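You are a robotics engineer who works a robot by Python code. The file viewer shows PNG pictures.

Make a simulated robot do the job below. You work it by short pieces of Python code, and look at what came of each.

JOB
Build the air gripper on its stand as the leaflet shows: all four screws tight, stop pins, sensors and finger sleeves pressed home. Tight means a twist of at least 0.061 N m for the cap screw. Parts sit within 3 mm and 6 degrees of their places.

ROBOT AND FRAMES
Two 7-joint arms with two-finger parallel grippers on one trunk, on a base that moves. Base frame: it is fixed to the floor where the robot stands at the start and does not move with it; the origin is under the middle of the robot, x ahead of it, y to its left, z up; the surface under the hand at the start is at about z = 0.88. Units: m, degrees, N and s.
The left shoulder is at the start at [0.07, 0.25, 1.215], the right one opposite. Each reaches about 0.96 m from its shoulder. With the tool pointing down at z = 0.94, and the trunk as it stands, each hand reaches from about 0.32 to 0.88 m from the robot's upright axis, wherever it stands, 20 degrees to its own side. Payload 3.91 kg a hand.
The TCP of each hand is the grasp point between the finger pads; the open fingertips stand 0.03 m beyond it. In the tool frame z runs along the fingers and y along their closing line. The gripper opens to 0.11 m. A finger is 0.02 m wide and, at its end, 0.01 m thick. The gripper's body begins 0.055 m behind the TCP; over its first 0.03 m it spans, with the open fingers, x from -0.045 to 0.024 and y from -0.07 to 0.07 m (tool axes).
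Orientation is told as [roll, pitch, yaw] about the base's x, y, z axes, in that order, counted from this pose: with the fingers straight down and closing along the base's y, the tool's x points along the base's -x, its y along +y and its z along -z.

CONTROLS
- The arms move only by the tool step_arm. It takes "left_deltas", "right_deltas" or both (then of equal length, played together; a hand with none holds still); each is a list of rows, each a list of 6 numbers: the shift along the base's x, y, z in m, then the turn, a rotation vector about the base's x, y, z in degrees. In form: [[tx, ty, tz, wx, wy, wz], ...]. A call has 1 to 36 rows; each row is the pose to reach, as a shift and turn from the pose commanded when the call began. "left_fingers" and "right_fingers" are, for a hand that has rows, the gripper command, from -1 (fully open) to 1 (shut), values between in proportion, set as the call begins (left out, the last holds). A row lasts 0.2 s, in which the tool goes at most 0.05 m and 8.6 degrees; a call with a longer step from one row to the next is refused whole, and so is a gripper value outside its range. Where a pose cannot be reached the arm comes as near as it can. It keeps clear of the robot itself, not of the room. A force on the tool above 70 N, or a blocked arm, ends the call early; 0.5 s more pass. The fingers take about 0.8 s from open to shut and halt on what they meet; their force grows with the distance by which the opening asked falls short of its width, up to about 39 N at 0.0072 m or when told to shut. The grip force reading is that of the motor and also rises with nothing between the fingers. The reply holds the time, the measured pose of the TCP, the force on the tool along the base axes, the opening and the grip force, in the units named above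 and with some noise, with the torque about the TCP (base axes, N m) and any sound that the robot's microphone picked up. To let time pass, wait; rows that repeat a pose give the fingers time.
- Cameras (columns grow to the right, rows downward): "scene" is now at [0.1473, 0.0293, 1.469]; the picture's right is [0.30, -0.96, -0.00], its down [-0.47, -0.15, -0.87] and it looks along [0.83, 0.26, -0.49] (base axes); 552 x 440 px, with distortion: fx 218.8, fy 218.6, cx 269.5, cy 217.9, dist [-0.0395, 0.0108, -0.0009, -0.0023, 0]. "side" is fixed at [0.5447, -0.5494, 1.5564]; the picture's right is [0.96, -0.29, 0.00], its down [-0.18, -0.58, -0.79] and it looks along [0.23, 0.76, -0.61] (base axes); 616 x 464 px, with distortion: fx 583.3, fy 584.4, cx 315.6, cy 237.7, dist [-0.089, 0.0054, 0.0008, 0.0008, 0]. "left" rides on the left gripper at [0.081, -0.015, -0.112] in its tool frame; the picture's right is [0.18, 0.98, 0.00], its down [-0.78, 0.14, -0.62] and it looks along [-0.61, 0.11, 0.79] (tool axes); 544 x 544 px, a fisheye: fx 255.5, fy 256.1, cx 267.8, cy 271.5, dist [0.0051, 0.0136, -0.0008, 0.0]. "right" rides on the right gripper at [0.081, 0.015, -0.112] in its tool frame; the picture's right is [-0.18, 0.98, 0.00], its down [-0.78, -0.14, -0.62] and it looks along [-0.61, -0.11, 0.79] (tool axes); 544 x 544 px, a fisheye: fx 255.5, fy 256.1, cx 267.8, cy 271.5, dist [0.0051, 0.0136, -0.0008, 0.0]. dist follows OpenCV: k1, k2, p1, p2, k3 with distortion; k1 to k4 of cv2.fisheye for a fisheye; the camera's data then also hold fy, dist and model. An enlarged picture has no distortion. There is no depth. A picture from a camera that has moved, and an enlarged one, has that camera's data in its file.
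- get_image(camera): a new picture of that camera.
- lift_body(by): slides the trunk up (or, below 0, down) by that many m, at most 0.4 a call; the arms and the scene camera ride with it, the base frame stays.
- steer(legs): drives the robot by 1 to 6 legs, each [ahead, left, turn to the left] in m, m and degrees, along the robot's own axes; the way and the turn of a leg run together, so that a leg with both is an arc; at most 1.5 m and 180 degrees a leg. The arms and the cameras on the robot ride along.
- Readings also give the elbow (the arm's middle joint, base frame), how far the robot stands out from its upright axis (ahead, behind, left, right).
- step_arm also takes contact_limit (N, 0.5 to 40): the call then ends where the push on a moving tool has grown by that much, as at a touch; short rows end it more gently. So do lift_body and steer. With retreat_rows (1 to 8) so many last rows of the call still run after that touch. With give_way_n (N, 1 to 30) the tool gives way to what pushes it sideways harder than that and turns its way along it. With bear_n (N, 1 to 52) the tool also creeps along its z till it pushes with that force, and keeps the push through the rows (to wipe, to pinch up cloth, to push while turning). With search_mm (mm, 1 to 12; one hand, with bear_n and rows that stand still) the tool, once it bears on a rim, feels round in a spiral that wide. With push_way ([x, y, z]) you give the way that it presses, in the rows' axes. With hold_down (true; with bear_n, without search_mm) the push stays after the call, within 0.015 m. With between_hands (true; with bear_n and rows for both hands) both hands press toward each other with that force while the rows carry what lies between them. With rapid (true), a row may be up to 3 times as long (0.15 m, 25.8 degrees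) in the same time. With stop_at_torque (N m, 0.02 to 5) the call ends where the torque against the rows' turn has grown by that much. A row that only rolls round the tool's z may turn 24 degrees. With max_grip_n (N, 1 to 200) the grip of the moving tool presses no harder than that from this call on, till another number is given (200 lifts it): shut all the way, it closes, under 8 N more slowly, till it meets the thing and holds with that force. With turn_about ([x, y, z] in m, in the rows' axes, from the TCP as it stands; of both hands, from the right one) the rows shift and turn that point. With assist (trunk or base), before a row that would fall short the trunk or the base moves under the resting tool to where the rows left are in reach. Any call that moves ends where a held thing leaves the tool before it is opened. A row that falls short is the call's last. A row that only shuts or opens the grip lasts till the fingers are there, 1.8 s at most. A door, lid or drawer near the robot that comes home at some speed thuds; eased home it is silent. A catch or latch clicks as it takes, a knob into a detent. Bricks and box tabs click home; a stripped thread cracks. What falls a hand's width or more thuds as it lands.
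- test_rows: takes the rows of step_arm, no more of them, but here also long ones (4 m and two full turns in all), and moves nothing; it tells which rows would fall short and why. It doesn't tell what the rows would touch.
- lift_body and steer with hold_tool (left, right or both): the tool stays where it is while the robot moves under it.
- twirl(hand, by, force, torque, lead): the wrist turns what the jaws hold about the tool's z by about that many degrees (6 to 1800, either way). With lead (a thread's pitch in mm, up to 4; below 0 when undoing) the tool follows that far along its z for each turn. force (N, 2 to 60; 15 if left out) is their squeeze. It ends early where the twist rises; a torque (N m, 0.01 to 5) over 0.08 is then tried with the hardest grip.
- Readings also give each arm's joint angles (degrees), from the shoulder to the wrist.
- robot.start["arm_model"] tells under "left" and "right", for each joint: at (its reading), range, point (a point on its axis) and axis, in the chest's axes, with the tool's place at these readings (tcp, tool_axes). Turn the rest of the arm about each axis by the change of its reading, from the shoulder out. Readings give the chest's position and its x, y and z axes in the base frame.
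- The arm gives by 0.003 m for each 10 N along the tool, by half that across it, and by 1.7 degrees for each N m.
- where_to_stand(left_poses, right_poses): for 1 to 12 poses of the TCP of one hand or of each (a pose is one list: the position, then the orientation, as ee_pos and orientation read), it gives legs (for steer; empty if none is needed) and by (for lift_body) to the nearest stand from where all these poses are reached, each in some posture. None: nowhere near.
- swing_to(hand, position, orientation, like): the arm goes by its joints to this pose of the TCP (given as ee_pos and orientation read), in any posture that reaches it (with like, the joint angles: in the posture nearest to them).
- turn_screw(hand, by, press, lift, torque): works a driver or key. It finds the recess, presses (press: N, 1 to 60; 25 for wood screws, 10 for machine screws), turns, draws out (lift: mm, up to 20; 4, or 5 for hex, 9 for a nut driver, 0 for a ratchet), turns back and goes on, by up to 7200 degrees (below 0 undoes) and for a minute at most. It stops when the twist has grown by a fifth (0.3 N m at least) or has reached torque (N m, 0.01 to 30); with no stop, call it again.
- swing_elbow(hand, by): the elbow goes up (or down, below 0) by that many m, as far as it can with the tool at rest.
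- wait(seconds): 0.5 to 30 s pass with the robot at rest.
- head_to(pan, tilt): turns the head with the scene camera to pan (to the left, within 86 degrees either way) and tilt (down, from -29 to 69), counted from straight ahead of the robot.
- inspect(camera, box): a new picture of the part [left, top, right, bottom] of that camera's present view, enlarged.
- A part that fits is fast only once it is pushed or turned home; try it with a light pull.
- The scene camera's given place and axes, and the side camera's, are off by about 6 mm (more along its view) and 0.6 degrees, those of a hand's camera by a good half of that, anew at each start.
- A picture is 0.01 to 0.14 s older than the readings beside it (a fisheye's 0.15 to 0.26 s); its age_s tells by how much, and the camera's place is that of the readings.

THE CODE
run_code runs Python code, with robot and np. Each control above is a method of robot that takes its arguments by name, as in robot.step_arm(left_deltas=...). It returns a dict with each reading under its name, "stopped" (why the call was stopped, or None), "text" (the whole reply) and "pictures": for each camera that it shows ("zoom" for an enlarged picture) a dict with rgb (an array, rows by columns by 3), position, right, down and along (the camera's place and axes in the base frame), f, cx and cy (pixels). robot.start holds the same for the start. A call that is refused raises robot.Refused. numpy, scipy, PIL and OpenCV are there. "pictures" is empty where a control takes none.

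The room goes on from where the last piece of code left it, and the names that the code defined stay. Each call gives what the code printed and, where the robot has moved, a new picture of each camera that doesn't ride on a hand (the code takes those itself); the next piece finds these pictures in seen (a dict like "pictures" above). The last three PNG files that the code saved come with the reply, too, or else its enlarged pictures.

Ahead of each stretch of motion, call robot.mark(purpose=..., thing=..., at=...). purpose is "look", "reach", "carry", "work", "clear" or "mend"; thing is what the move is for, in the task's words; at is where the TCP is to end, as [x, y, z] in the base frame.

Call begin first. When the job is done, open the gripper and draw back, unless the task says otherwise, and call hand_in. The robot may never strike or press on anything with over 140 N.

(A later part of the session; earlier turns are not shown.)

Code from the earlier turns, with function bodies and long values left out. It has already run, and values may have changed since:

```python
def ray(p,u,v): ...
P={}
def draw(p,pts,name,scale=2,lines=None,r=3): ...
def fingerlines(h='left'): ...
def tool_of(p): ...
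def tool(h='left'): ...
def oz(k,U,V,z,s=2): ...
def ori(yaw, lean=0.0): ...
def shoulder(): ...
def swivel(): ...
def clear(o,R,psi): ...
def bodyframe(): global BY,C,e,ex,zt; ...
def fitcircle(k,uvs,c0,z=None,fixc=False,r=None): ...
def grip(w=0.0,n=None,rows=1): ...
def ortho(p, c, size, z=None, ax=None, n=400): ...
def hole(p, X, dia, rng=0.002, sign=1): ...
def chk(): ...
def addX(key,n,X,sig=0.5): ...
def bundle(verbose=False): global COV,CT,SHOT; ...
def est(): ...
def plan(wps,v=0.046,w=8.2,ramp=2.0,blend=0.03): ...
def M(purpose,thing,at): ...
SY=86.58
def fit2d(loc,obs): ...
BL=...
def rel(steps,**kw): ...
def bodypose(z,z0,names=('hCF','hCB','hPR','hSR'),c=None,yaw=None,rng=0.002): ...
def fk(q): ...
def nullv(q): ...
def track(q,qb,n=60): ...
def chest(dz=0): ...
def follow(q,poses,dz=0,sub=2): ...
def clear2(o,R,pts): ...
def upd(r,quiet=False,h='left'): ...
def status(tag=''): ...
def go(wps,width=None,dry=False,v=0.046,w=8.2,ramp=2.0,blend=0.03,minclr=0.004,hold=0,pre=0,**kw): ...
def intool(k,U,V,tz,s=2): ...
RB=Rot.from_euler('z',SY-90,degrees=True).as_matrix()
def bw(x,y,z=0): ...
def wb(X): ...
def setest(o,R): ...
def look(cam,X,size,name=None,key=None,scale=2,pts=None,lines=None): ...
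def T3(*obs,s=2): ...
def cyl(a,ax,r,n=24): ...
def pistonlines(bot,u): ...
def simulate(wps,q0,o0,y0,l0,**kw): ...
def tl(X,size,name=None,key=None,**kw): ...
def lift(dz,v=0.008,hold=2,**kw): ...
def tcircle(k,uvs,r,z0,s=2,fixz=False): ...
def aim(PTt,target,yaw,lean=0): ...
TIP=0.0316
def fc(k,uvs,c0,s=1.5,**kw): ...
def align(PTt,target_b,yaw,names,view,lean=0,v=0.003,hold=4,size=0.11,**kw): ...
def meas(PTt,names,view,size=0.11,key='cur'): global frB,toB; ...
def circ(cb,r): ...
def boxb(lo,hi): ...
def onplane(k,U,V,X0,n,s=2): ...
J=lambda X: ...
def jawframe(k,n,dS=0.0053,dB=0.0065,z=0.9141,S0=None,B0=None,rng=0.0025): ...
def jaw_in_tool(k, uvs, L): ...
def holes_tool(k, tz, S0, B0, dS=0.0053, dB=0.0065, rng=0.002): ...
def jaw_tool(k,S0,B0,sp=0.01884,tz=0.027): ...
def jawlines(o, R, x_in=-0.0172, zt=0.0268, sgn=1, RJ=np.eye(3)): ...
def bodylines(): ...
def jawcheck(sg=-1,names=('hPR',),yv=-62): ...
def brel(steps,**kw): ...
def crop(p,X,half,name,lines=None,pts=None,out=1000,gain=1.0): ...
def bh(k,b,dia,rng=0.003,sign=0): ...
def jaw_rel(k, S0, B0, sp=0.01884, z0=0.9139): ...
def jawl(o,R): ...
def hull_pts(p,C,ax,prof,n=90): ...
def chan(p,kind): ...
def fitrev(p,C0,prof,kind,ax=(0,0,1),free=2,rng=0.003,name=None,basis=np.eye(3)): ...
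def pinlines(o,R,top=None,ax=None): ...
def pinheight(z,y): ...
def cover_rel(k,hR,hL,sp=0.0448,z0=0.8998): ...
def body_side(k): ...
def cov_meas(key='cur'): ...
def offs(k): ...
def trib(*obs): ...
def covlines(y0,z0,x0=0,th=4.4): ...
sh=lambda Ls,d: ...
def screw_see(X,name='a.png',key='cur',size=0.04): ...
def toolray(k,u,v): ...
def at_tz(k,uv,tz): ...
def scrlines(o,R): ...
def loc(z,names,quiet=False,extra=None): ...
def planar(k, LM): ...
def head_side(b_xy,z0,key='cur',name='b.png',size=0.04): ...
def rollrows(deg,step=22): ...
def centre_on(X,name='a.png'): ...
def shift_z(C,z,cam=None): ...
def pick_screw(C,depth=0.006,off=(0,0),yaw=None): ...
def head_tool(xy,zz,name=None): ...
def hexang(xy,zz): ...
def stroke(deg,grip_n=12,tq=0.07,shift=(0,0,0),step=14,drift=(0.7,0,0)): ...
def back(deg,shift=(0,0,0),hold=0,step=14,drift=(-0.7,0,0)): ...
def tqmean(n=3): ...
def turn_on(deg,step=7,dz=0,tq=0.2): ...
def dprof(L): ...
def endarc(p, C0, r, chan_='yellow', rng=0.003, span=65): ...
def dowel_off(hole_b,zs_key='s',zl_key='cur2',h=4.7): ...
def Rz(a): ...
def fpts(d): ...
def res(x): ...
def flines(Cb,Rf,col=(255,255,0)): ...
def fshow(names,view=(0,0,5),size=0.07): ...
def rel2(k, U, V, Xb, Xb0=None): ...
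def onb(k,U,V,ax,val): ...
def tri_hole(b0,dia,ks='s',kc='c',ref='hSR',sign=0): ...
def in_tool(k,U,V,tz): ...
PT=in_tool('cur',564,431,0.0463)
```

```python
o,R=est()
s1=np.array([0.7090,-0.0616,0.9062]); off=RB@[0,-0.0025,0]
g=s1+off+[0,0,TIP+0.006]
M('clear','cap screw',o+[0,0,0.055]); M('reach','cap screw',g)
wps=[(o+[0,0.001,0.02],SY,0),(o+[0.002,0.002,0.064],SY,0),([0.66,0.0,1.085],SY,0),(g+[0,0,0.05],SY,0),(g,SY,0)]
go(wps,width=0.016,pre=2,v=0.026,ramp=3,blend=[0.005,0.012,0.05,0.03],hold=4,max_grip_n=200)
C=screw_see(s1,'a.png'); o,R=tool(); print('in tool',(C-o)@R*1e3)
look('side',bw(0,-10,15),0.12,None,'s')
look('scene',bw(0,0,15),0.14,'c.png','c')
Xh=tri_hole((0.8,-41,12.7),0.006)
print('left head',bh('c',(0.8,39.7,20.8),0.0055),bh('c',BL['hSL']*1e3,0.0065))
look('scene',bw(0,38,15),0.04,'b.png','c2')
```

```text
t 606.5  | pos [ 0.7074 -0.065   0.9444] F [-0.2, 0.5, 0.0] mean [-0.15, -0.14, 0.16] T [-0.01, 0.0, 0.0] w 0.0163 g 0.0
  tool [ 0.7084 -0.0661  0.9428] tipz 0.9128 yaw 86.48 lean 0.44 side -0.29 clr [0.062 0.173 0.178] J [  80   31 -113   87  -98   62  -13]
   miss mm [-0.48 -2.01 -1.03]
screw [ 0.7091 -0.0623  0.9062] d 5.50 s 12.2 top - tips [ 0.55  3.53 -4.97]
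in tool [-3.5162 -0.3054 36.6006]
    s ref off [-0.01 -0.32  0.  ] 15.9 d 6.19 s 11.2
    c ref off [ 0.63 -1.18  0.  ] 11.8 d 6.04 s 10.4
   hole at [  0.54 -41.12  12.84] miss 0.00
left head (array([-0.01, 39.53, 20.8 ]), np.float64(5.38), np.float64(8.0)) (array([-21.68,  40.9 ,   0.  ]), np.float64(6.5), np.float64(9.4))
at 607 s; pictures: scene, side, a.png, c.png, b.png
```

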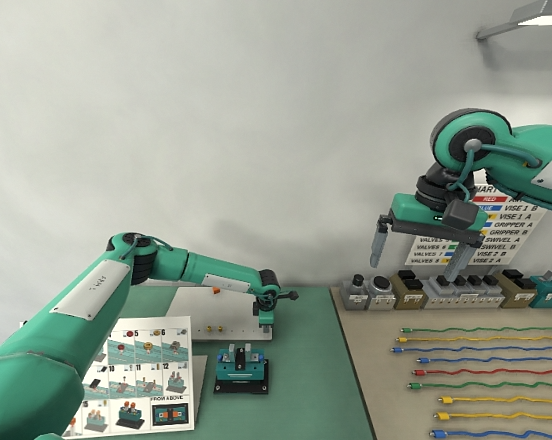

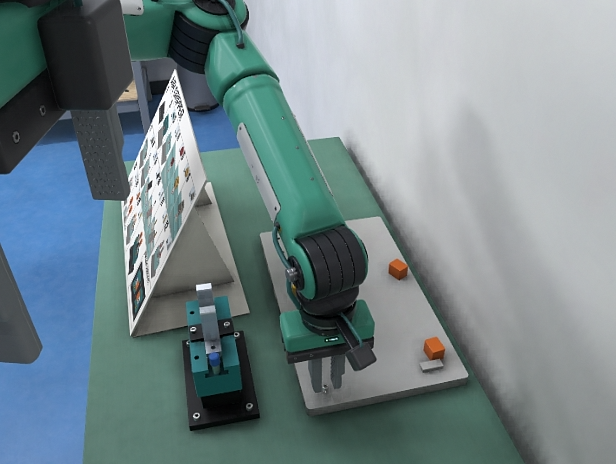

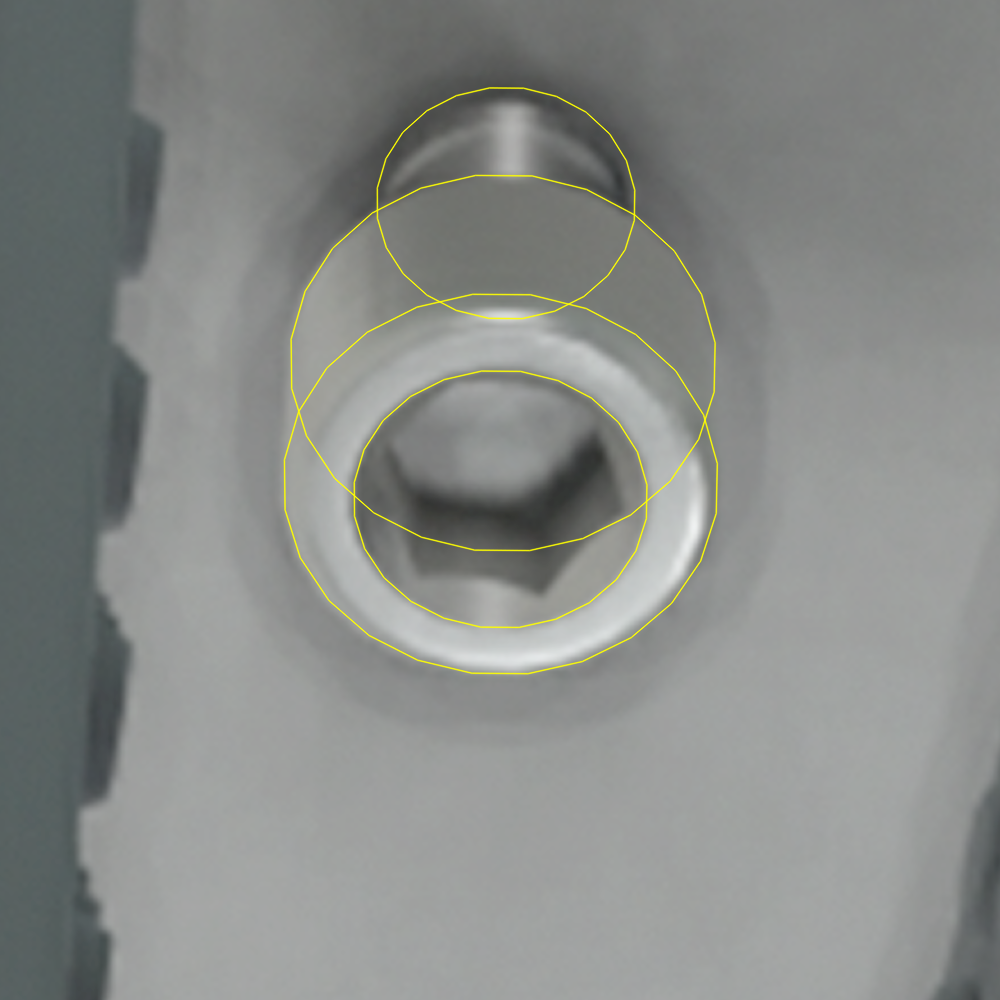

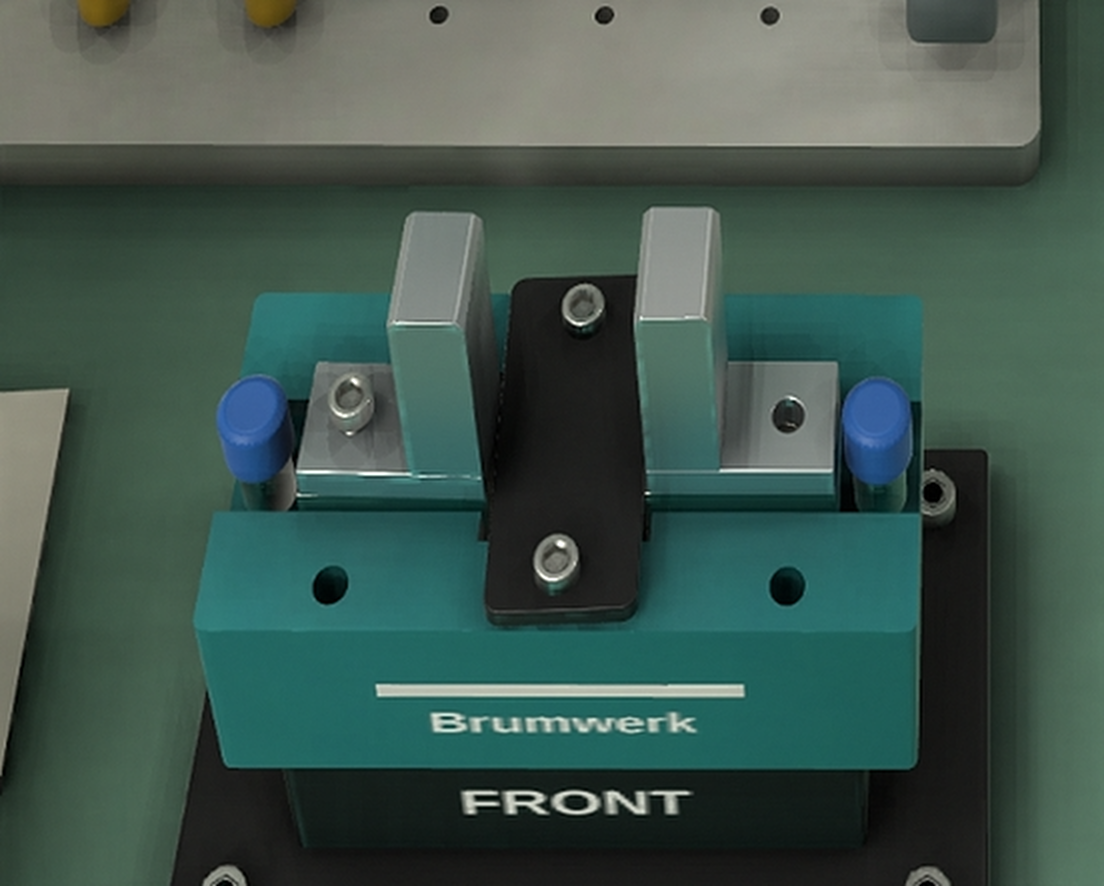

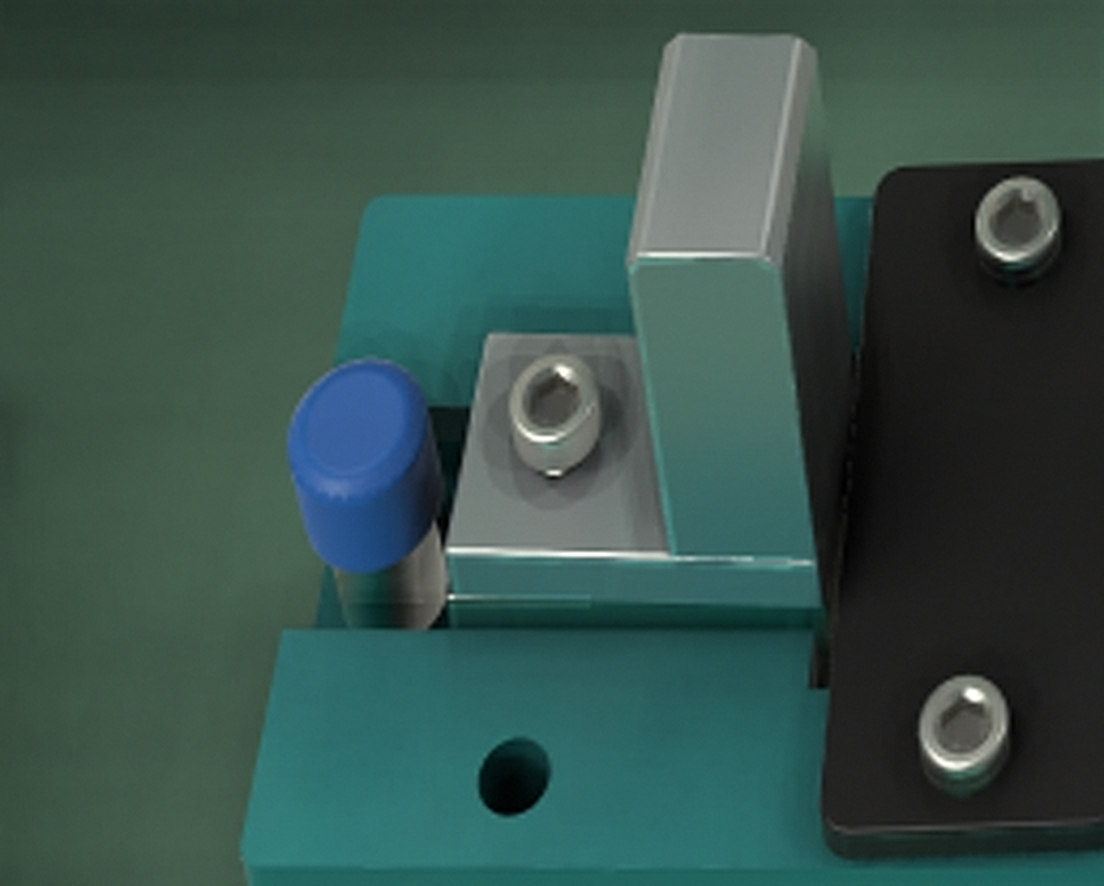

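```python
g=C-ori(SY)@np.array([-0.0025,0,0.0270]); M('reach','cap screw',g)
go([(g,SY,0)],v=0.005,hold=4)
C2=screw_see(C,'c.png'); o,R=tool(); t=(C2-o)@R*1e3; print('in tool',t)
assert abs(t[1])<1.3 and -4.2<t[0]<-1.0 and 25<t[2]<28.2
grip(0,20)
M('carry','cap screw',aim([-0.0025,0,0.046],bw(0.4,-41,1),SY))
lift(0.022,v=0.006,hold=2)
o,R=tool()
z=tl([-0.002,0,0.035],0.04,None,'cur'); zs=look('side',o+R@[-0.002,0,0.036],0.04,None,'s')
ST_TOP=np.array([t[0]*1e-3,0.0002,t[2]*1e-3]); PT=ST_TOP+[0,0,0.020]
draw(z,None,'a.png',2,scrlines(o,R)); draw(zs,None,'b.png',2,scrlines(o,R)+fingerlines())
```

```text
t 608.2  | pos [ 0.7073 -0.0634  0.9339] F [0.8, -0.1, 0.6] mean [-0.31, -0.31, -0.43] T [0.0, 0.03, -0.02] w 0.0163 g 0.0
  tool [ 0.7087 -0.0652  0.9337] tipz 0.9037 yaw 87.10 lean -0.13 side -0.12 clr [0.055 0.171 0.178] J [  80   31 -113   86  -99   61  -13]
   miss mm [-0.25 -0.37  0.5 ]
screw [ 0.7089 -0.063   0.9062] d 5.49 s 10.9 top - tips [0.12 2.25 4.1 ]
in tool [-2.2403 -0.0106 27.4986]
t 609.1  | pos [ 0.7089 -0.0642  0.9356] F [0.1, -2.7, 0.5] mean [-0.17, -0.73, -0.01] T [-0.05, 0.01, -0.01] w 0.0061 g 25.7
  tool [ 0.7088 -0.0643  0.9342] tipz 0.9042 yaw 87.12 lean -0.18 side 0.26 clr [0.056 0.171 0.177] J [  79   31 -113   86  -98   61  -14]
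t 610.7  | pos [ 0.7102 -0.0638  0.9565] F [-0.2, 0.0, 0.0] mean [0.22, 0.49, 0.13] T [0.01, 0.0, -0.02] w 0.0062 g 25.5
  tool [ 0.7106 -0.0663  0.9564] tipz 0.9264 yaw 87.10 lean -0.27 side -0.05 clr [0.069 0.172 0.176] J [  81   32 -112   88  -98   63  -13]
   miss mm [ 1.83 -2.    0.2 ]
at 611 s; pictures: scene, side, c.png, a.png, b.png
```

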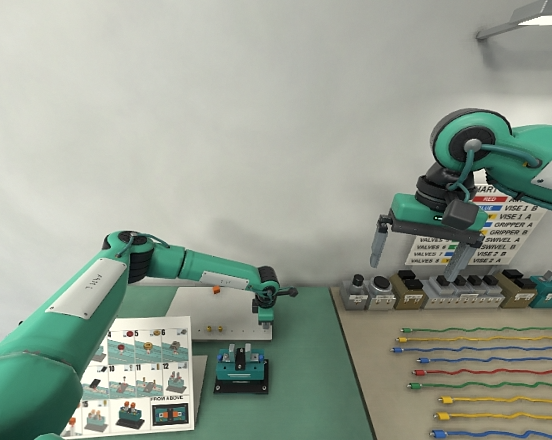

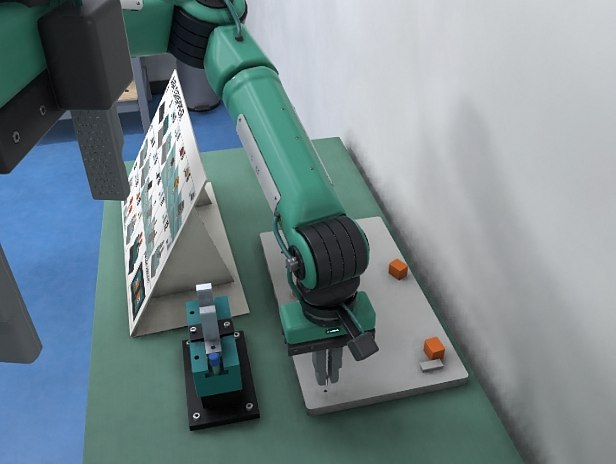

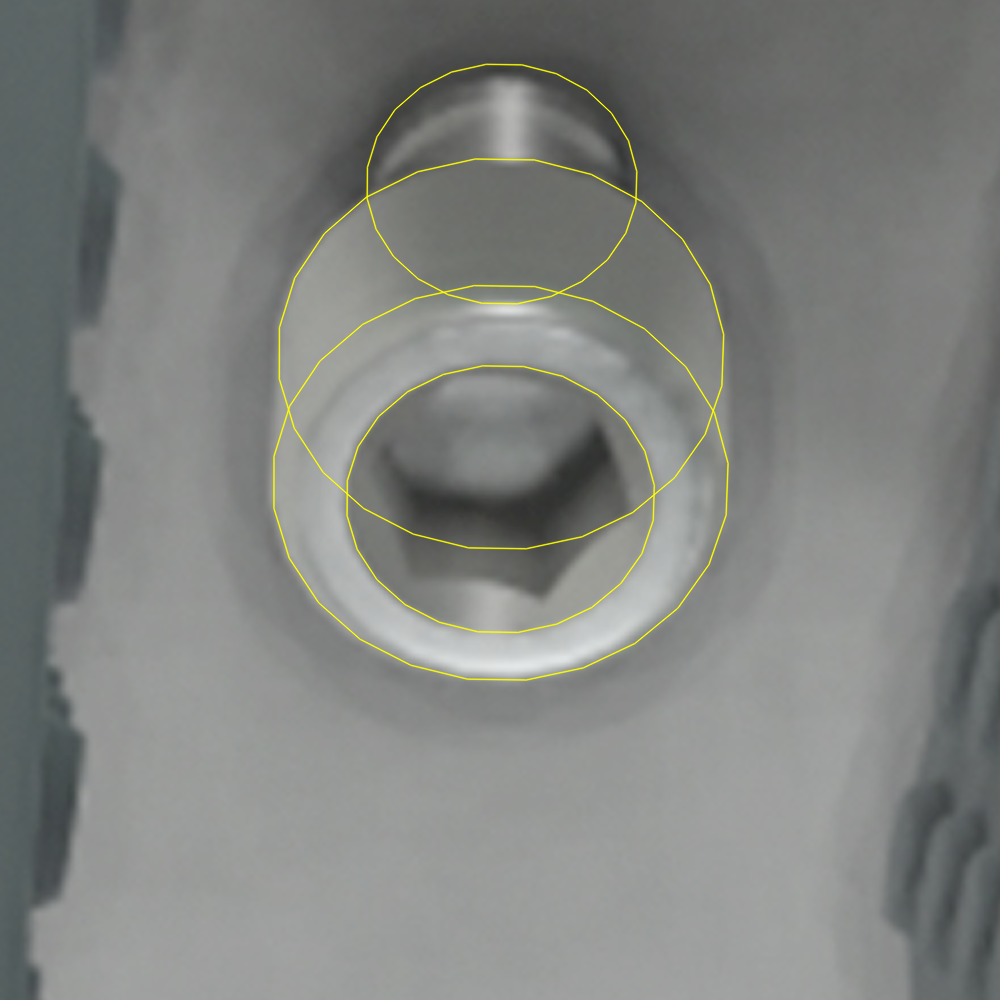

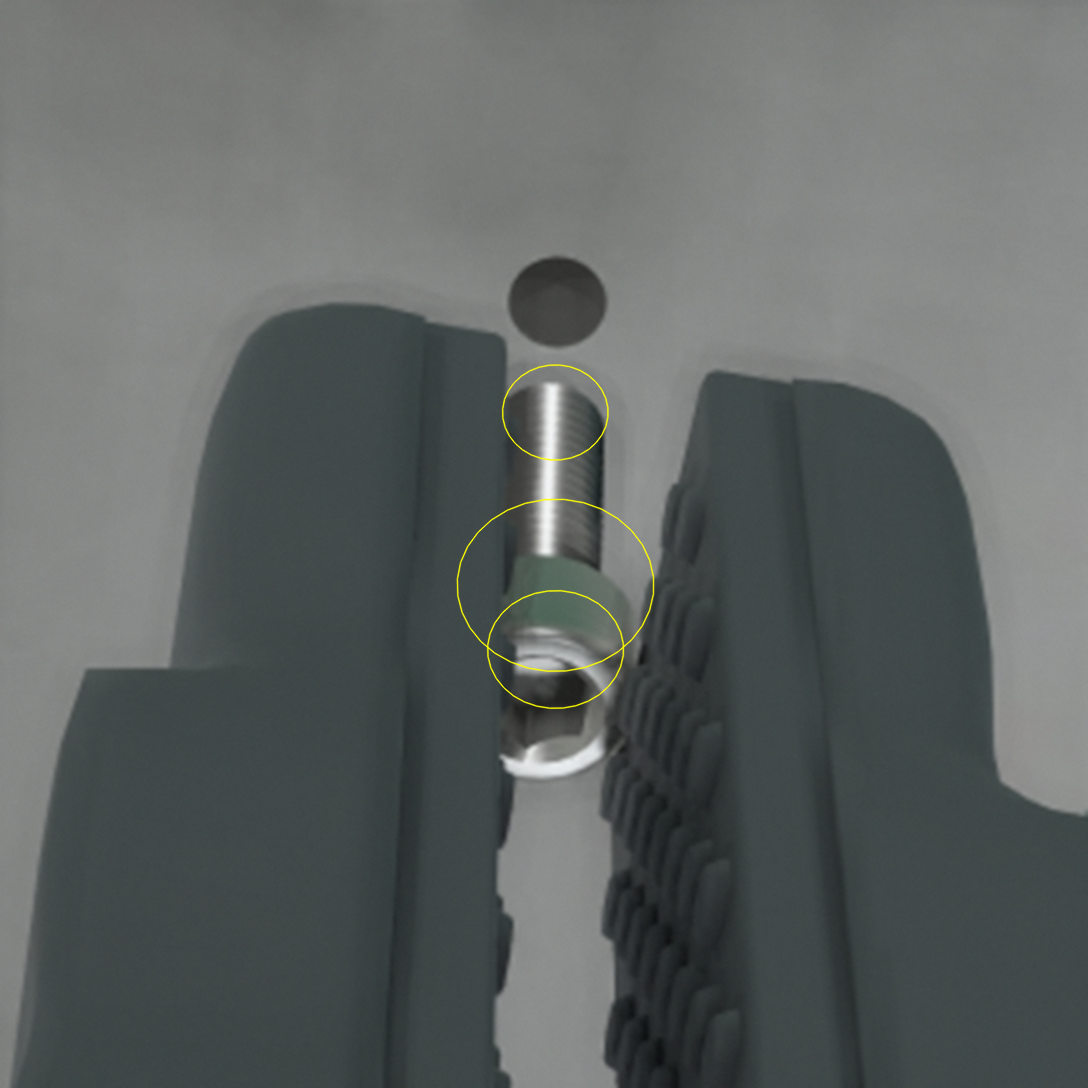

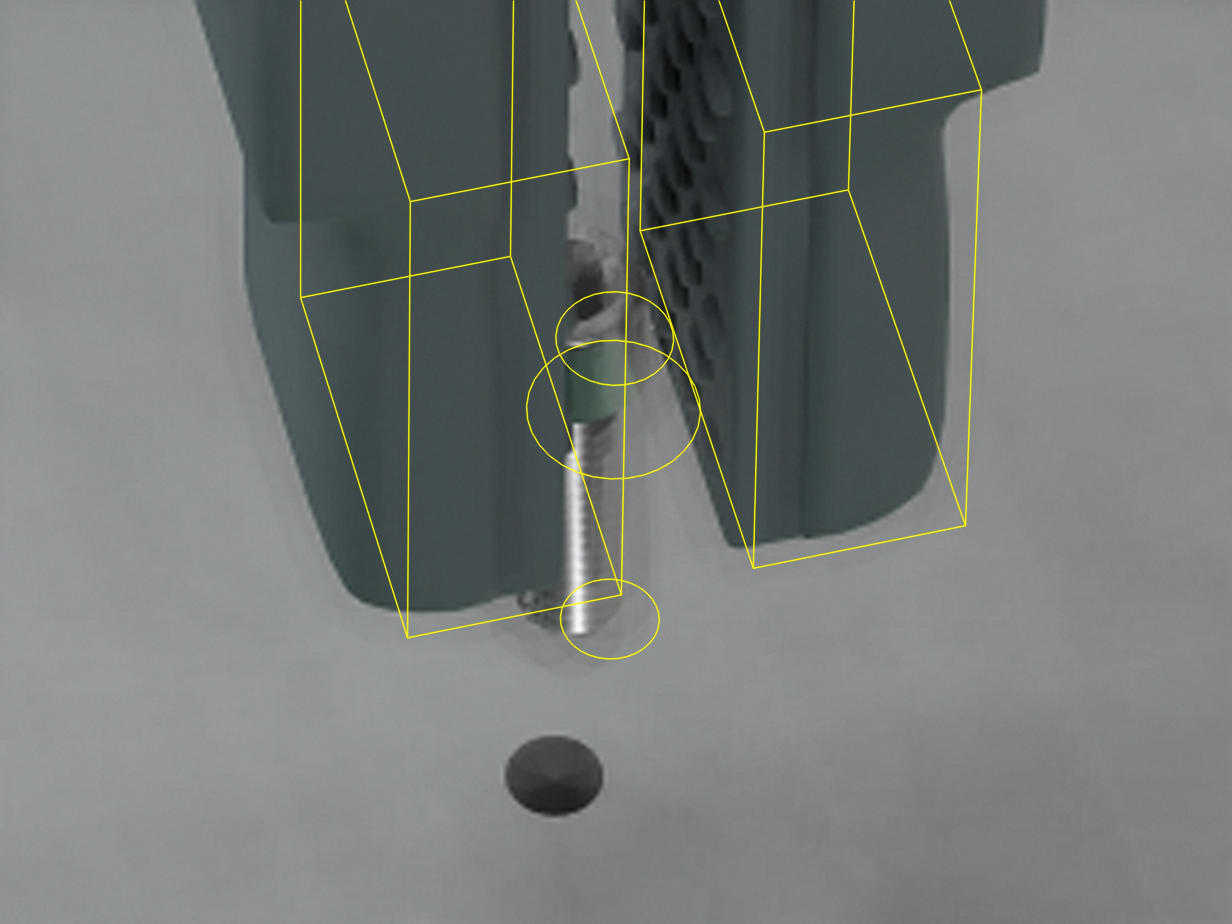

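```python
def scr_model(top,tip):
    ax=(top-tip)/np.linalg.norm(top-tip); return [(top+ax*h,ax,r) for r,h in [(0.0027,0),(0.004,-0.0005),(0.004,-0.005),(0.0024,-0.0195)]]
def scr_draw(k,top,tip,name,dxy=(0,0,0)):
    o,R=tool_of(P['cur']); o=o+np.array(dxy); draw(P[k],None,name,2,[cyl(o+R@c,R@ax,r,40) for c,ax,r in scr_model(top,tip)])
for tz in (0.0265,0.0275):
    tp=in_tool('cur',545,712,tz); c,d=ray(P['cur'],(553+.5)/2-.5,(429+.5)/2-.5); o,R=tool_of(P['cur']); c=(c-o)@R; d=d@R
    from scipy.optimize import brentq
    s=brentq(lambda s: np.linalg.norm(c+d*s-tp)-0.0195,0.17,0.2); ti=c+d*s; print(tp*1e3,ti*1e3,'tilt',np.degrees(np.arctan2((ti-tp)[:2],(ti-tp)[2])))
tp=in_tool('cur',545,712,0.027); s=brentq(lambda s: np.linalg.norm(c+d*s-tp)-0.0195,0.17,0.2); ti=tp+(c+d*s-tp)*20/19.5
scr_draw('cur',tp,ti,'a.png'); scr_draw('s',tp,ti,'b.png',(-0.0014,0.0012,0))
```

```text
[-4.5496  0.2169 26.5   ] [-2.1951  0.1103 45.857 ] tilt [ 6.935  -0.3154]
[-5.1574  0.3264 27.5   ] [-2.7072  0.2046 46.8451] tilt [ 7.2184 -0.3608]
at 611 s; pictures: a.png, b.png
```

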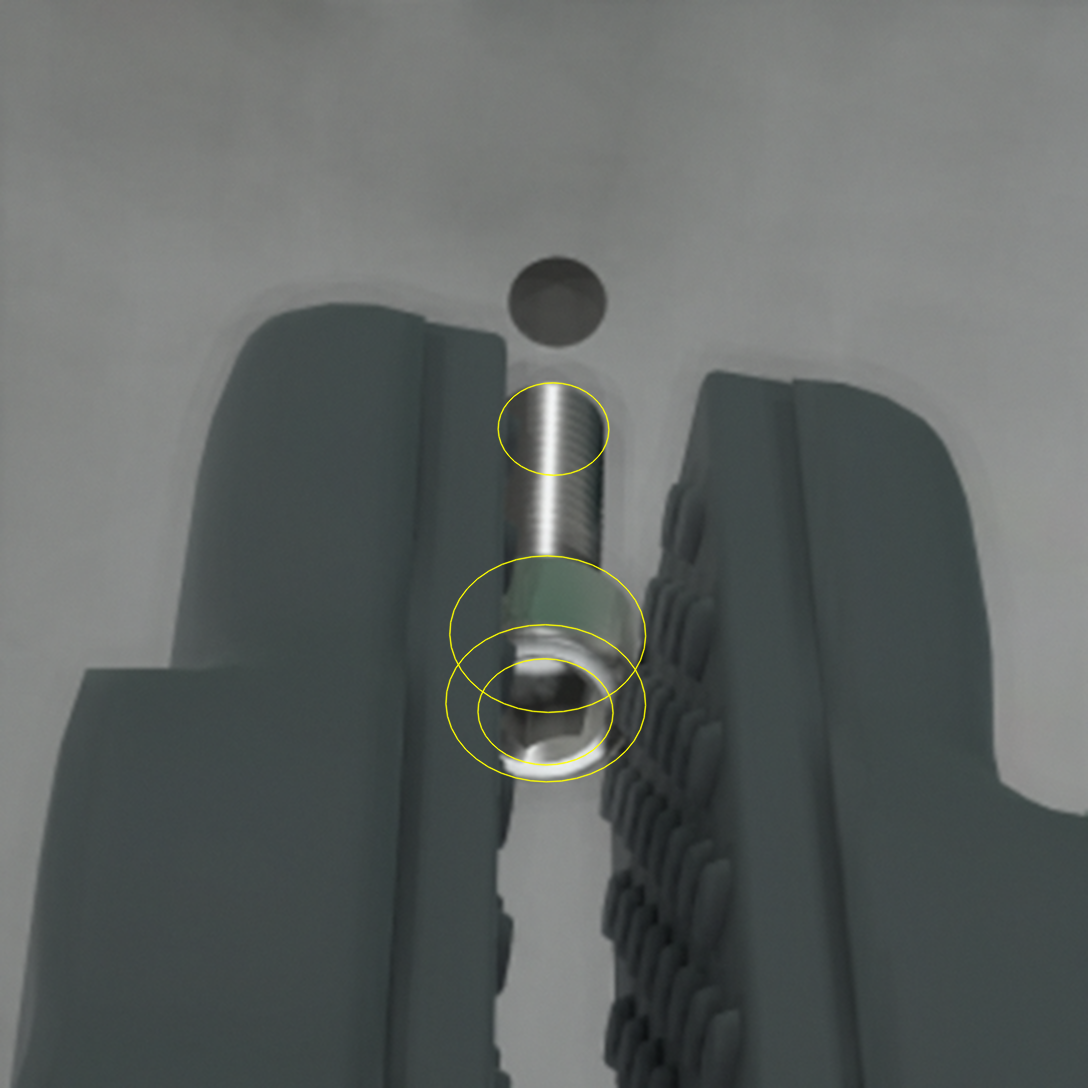

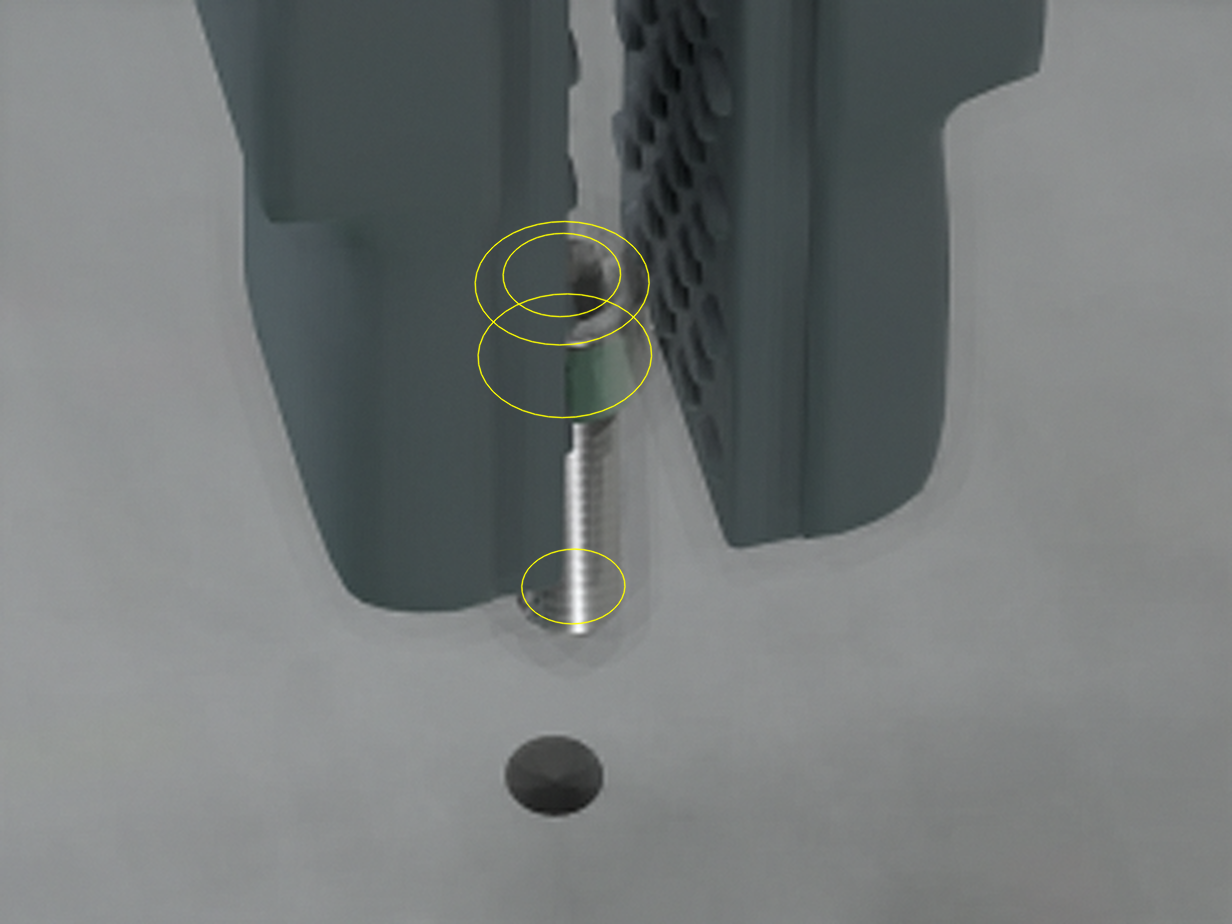

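```python
ST_TOP=tp; PT=ti; LEAN=7
o,R=tool(); tg=aim(PT,bw(0.45,-41.0,16.2),SY,LEAN)
wps=[(o+[0,0.002,0.055],SY,2),([0.66,-0.04,1.07],SY,LEAN),(tg+[0.004,-0.002,0.03],SY,LEAN),(tg+[0,-0.001,0.012],SY,LEAN),(tg,SY,LEAN)]
go(wps,v=0.018,ramp=3,blend=[0.03,0.05,0.016,0.008],hold=4)
b=meas(PT,['hSR','hSL','sF','sB','fRs'],(0,-20,5),0.12)
o,R=tool(); z=tl([-0.002,0,0.04],0.04,None,'cur'); scr_draw('cur',ST_TOP,PT,'a.png')
zs=look('side',bw(0.5,-41,22),0.04,'b.png','s')
```

```text
t 615.0  | pos [ 0.5632 -0.0313  1.0436] F [0.1, 0.2, 0.2] mean [0.3, -0.08, 0.18] T [0.0, -0.02, -0.02] w 0.0062 g 25.3
  tool [ 0.5654 -0.0325  1.042 ] tipz 1.0122 yaw 86.41 lean 6.92 side 0.07 clr [0.105 0.129 0.323] J [  92   35 -116  118  -99   74   11]
   miss mm [-1.51  1.35  0.16]
  skip sF 5.54 1.6
loc: n 4 seen off [ 0.42 -2.97  2.38  0.4 ] res 0.61 | tips in body [ -1.9  -41.06  28.82] yaw 86.01 lean 6.92
   PART at [ -2.03 -36.85  13.97]
at 615 s; pictures: scene, side, a.png, b.png
```

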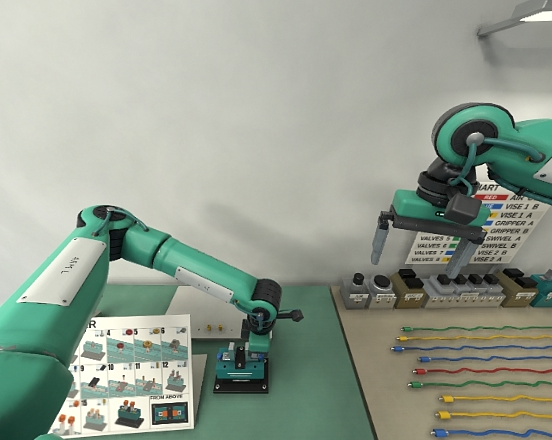

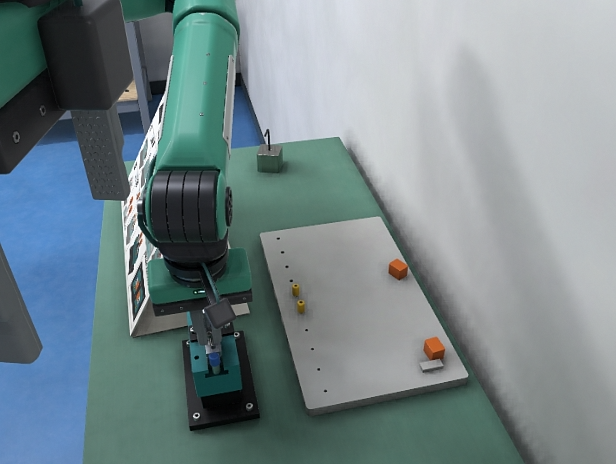

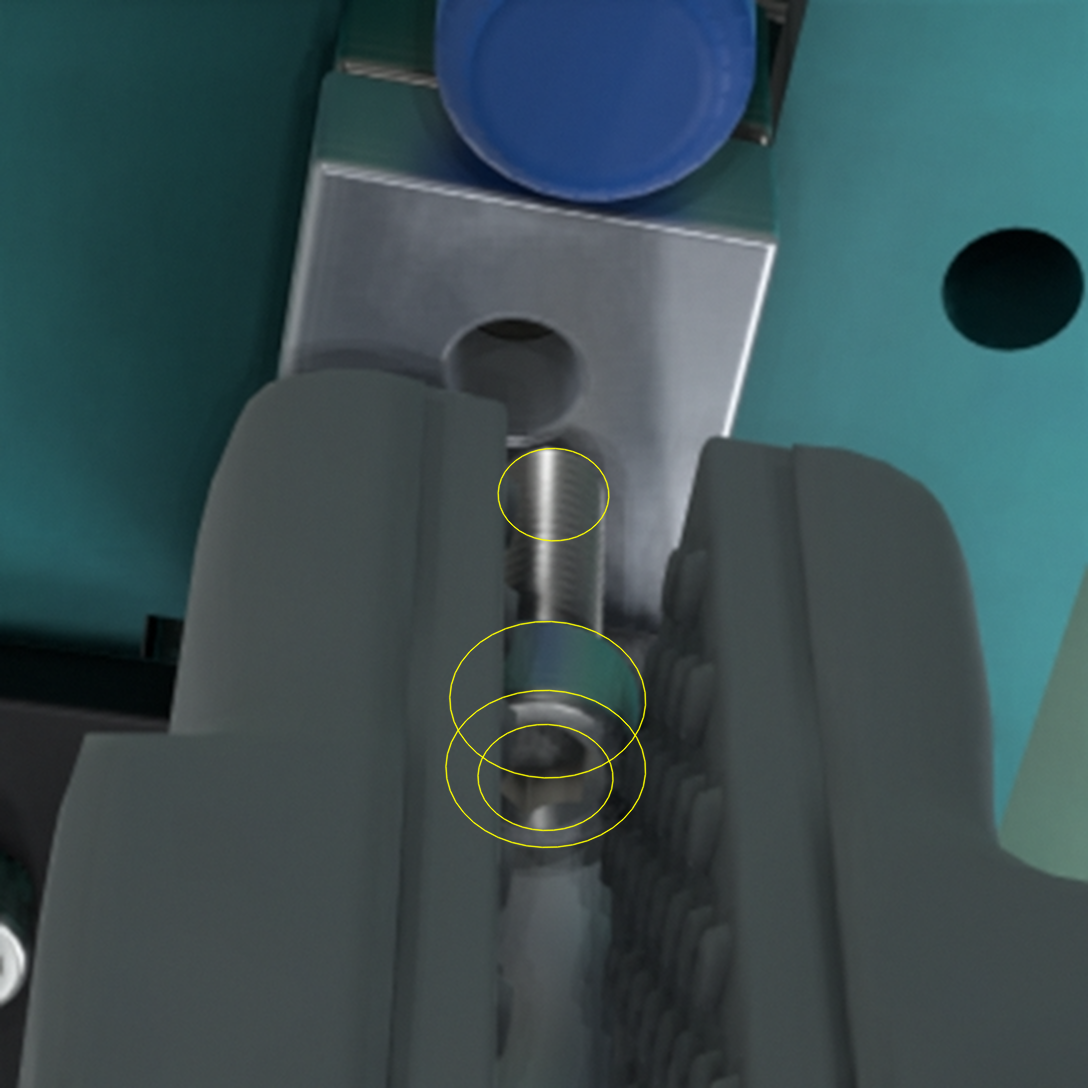

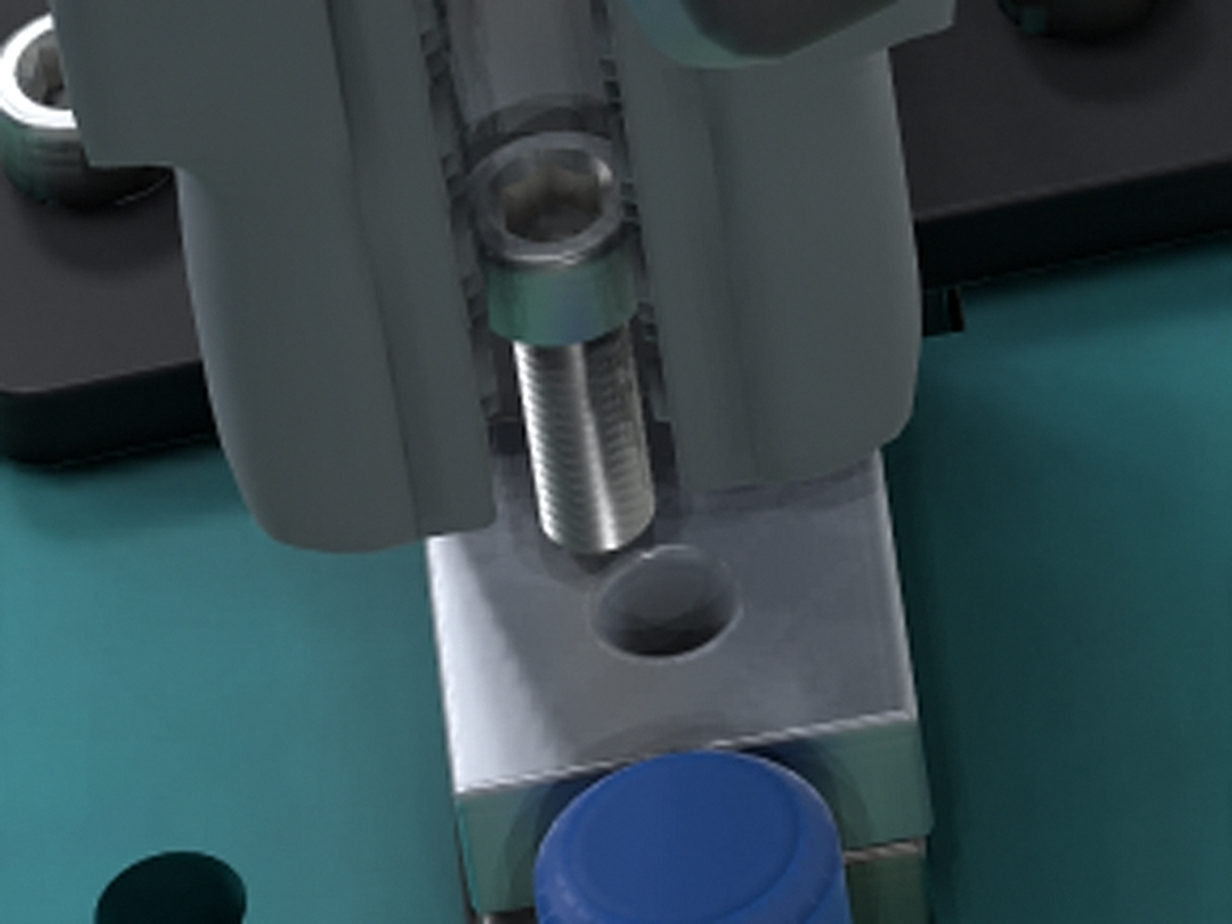

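```python
def pix_off(k,hole_uv,tip_uv,zh,hs):
    H=oz(k,*hole_uv,bw(0,0,zh)[2]); return [(h,((oz(k,*tip_uv,H[2]+h*1e-3)-H)@RB*1e3)[:2].round(2)) for h in hs]
print(pix_off('s',(666,602),(598,512),12.7,(1.5,2.5,3.5,4.5)))
print(pix_off('cur',(513,379),(553,494),12.7,(1.5,2.5,3.5,4.5)))
print(wb(oz('s',666,602,bw(0,0,12.7)[2])), pix_off('s',(666,602),(551,193),12.7,(21,22,23)))
```

```text
[(1.5, array([-2.37,  4.52])), (2.5, array([-2.35,  3.58])), (3.5, array([-2.33,  2.64])), (4.5, array([-2.3 ,  1.71]))]
[(1.5, array([-2.62,  4.54])), (2.5, array([-2.51,  3.85])), (3.5, array([-2.41,  3.17])), (4.5, array([-2.31,  2.49]))]
[  0.627  -41.3266  12.7   ] [(21, array([-2.22,  5.06])), (22, array([-2.2 ,  4.09])), (23, array([-2.18,  3.12]))]
at 615 s; pictures: none, as the robot has not moved
```

```python
brel([[0.7,-1.0,0],[1.6,-2.4,-0.3],[2.2,-3.4,-0.8]]+[[2.2,-3.4,-1.2]]*3,contact_limit=3)
z=tl([-0.002,0,0.04],0.04,None,'cur'); scr_draw('cur',ST_TOP,PT,'a.png')
zs=look('side',bw(0.5,-41,22),0.04,'b.png','s')
```

```text
t 616.0 STOP stopped in row 3 (left hand): the force on the tool changed by as much as was asked; the commanded pose now li | pos [ 0.5655 -0.0311  1.0425] F [0.5, 0.1, 0.6] mean None T [0.0, 0.0, 0.0] w 0.0062 g 24.8
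  tool [ 0.5659 -0.0318  1.0427] tipz 1.0129 yaw 86.40 lean 6.98 side 0.15 clr [0.106 0.128 0.322] J [  92   35 -116  118  -99   74   11]
at 616 s; pictures: scene, side, a.png, b.png
```

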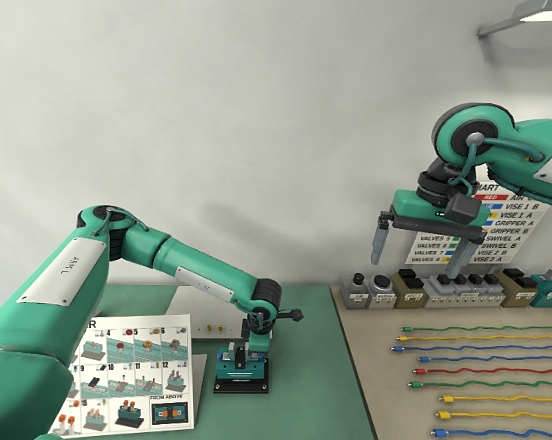

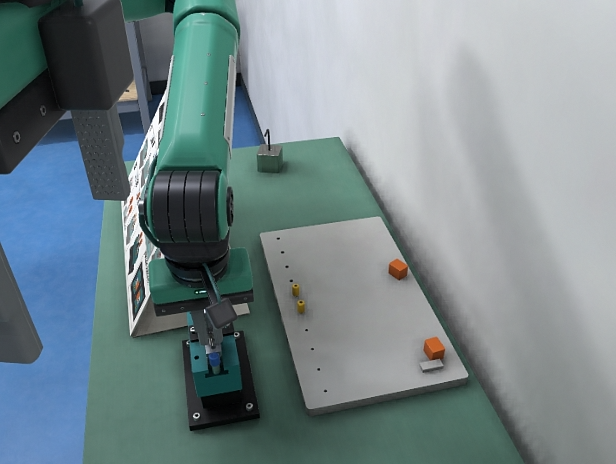

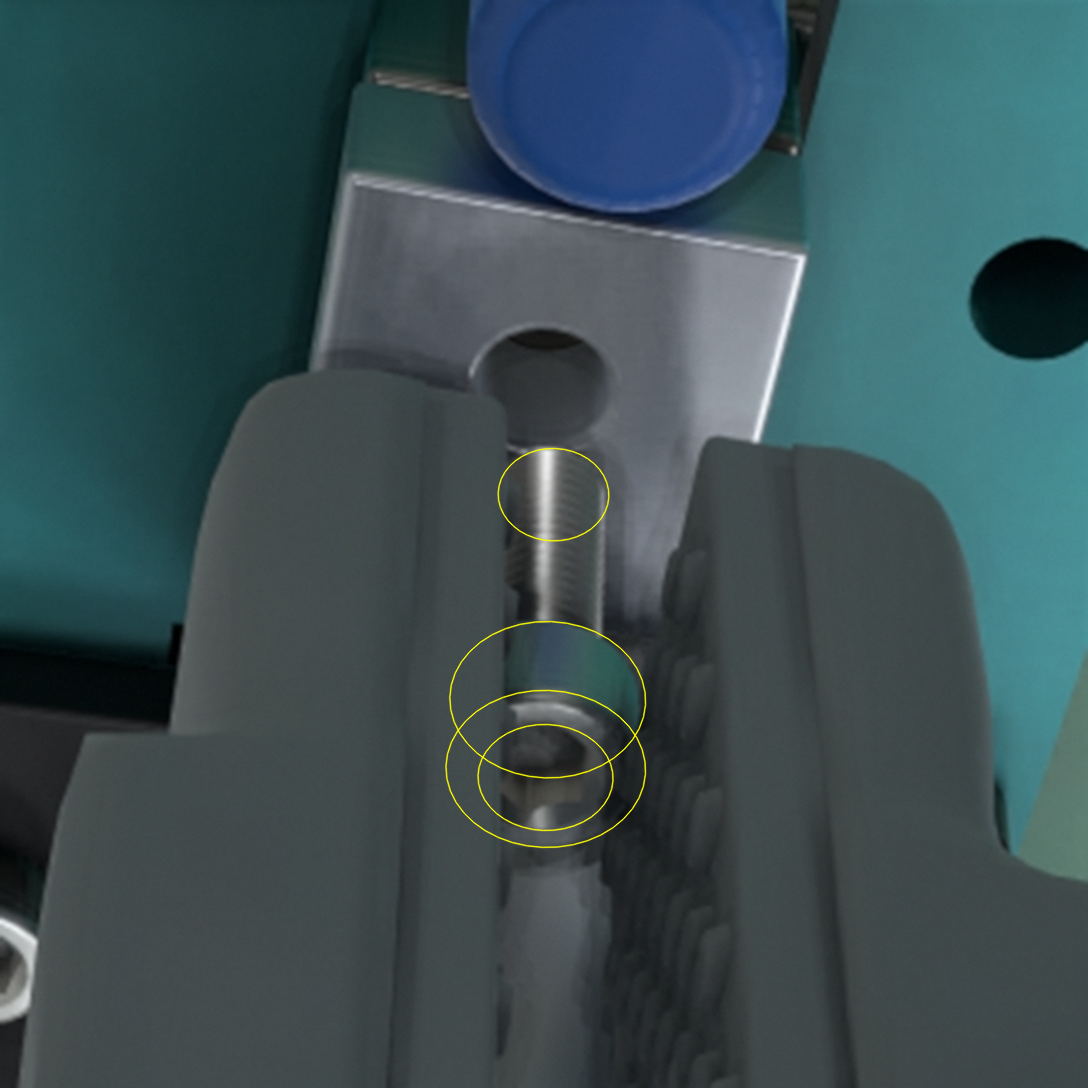

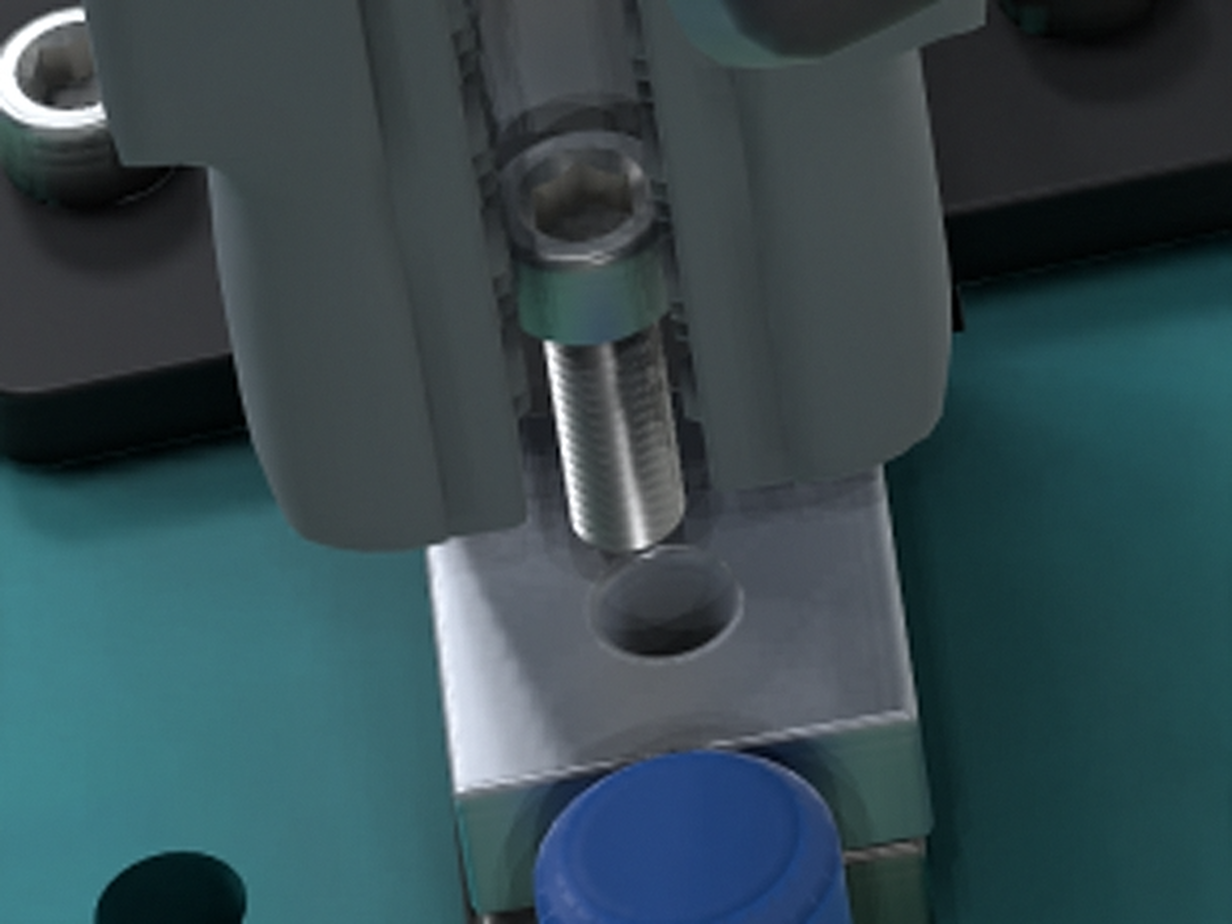

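```python
brel([[0.3,-0.8,0.5],[0.8,-2.4,0.7],[1.0,-3.6,0.5]]+[[1.0,-3.9,0.3]]*3)
z=tl([-0.002,0,0.04],0.04,None,'cur'); scr_draw('cur',ST_TOP,PT,'a.png')
zs=look('side',bw(0.5,-41,22),0.04,'b.png','s')
```

```text
t 617.3  | pos [ 0.5662 -0.0356  1.0433] F [0.9, 0.3, 0.3] mean [0.46, 0.09, 0.24] T [-0.02, -0.03, 0.0] w 0.0062 g 25.2
  tool [ 0.5665 -0.0377  1.0432] tipz 1.0134 yaw 86.44 lean 6.97 side 0.15 clr [0.108 0.134 0.322] J [  92   35 -115  118  -99   75   11]
at 617 s; pictures: scene, side, a.png, b.png
```

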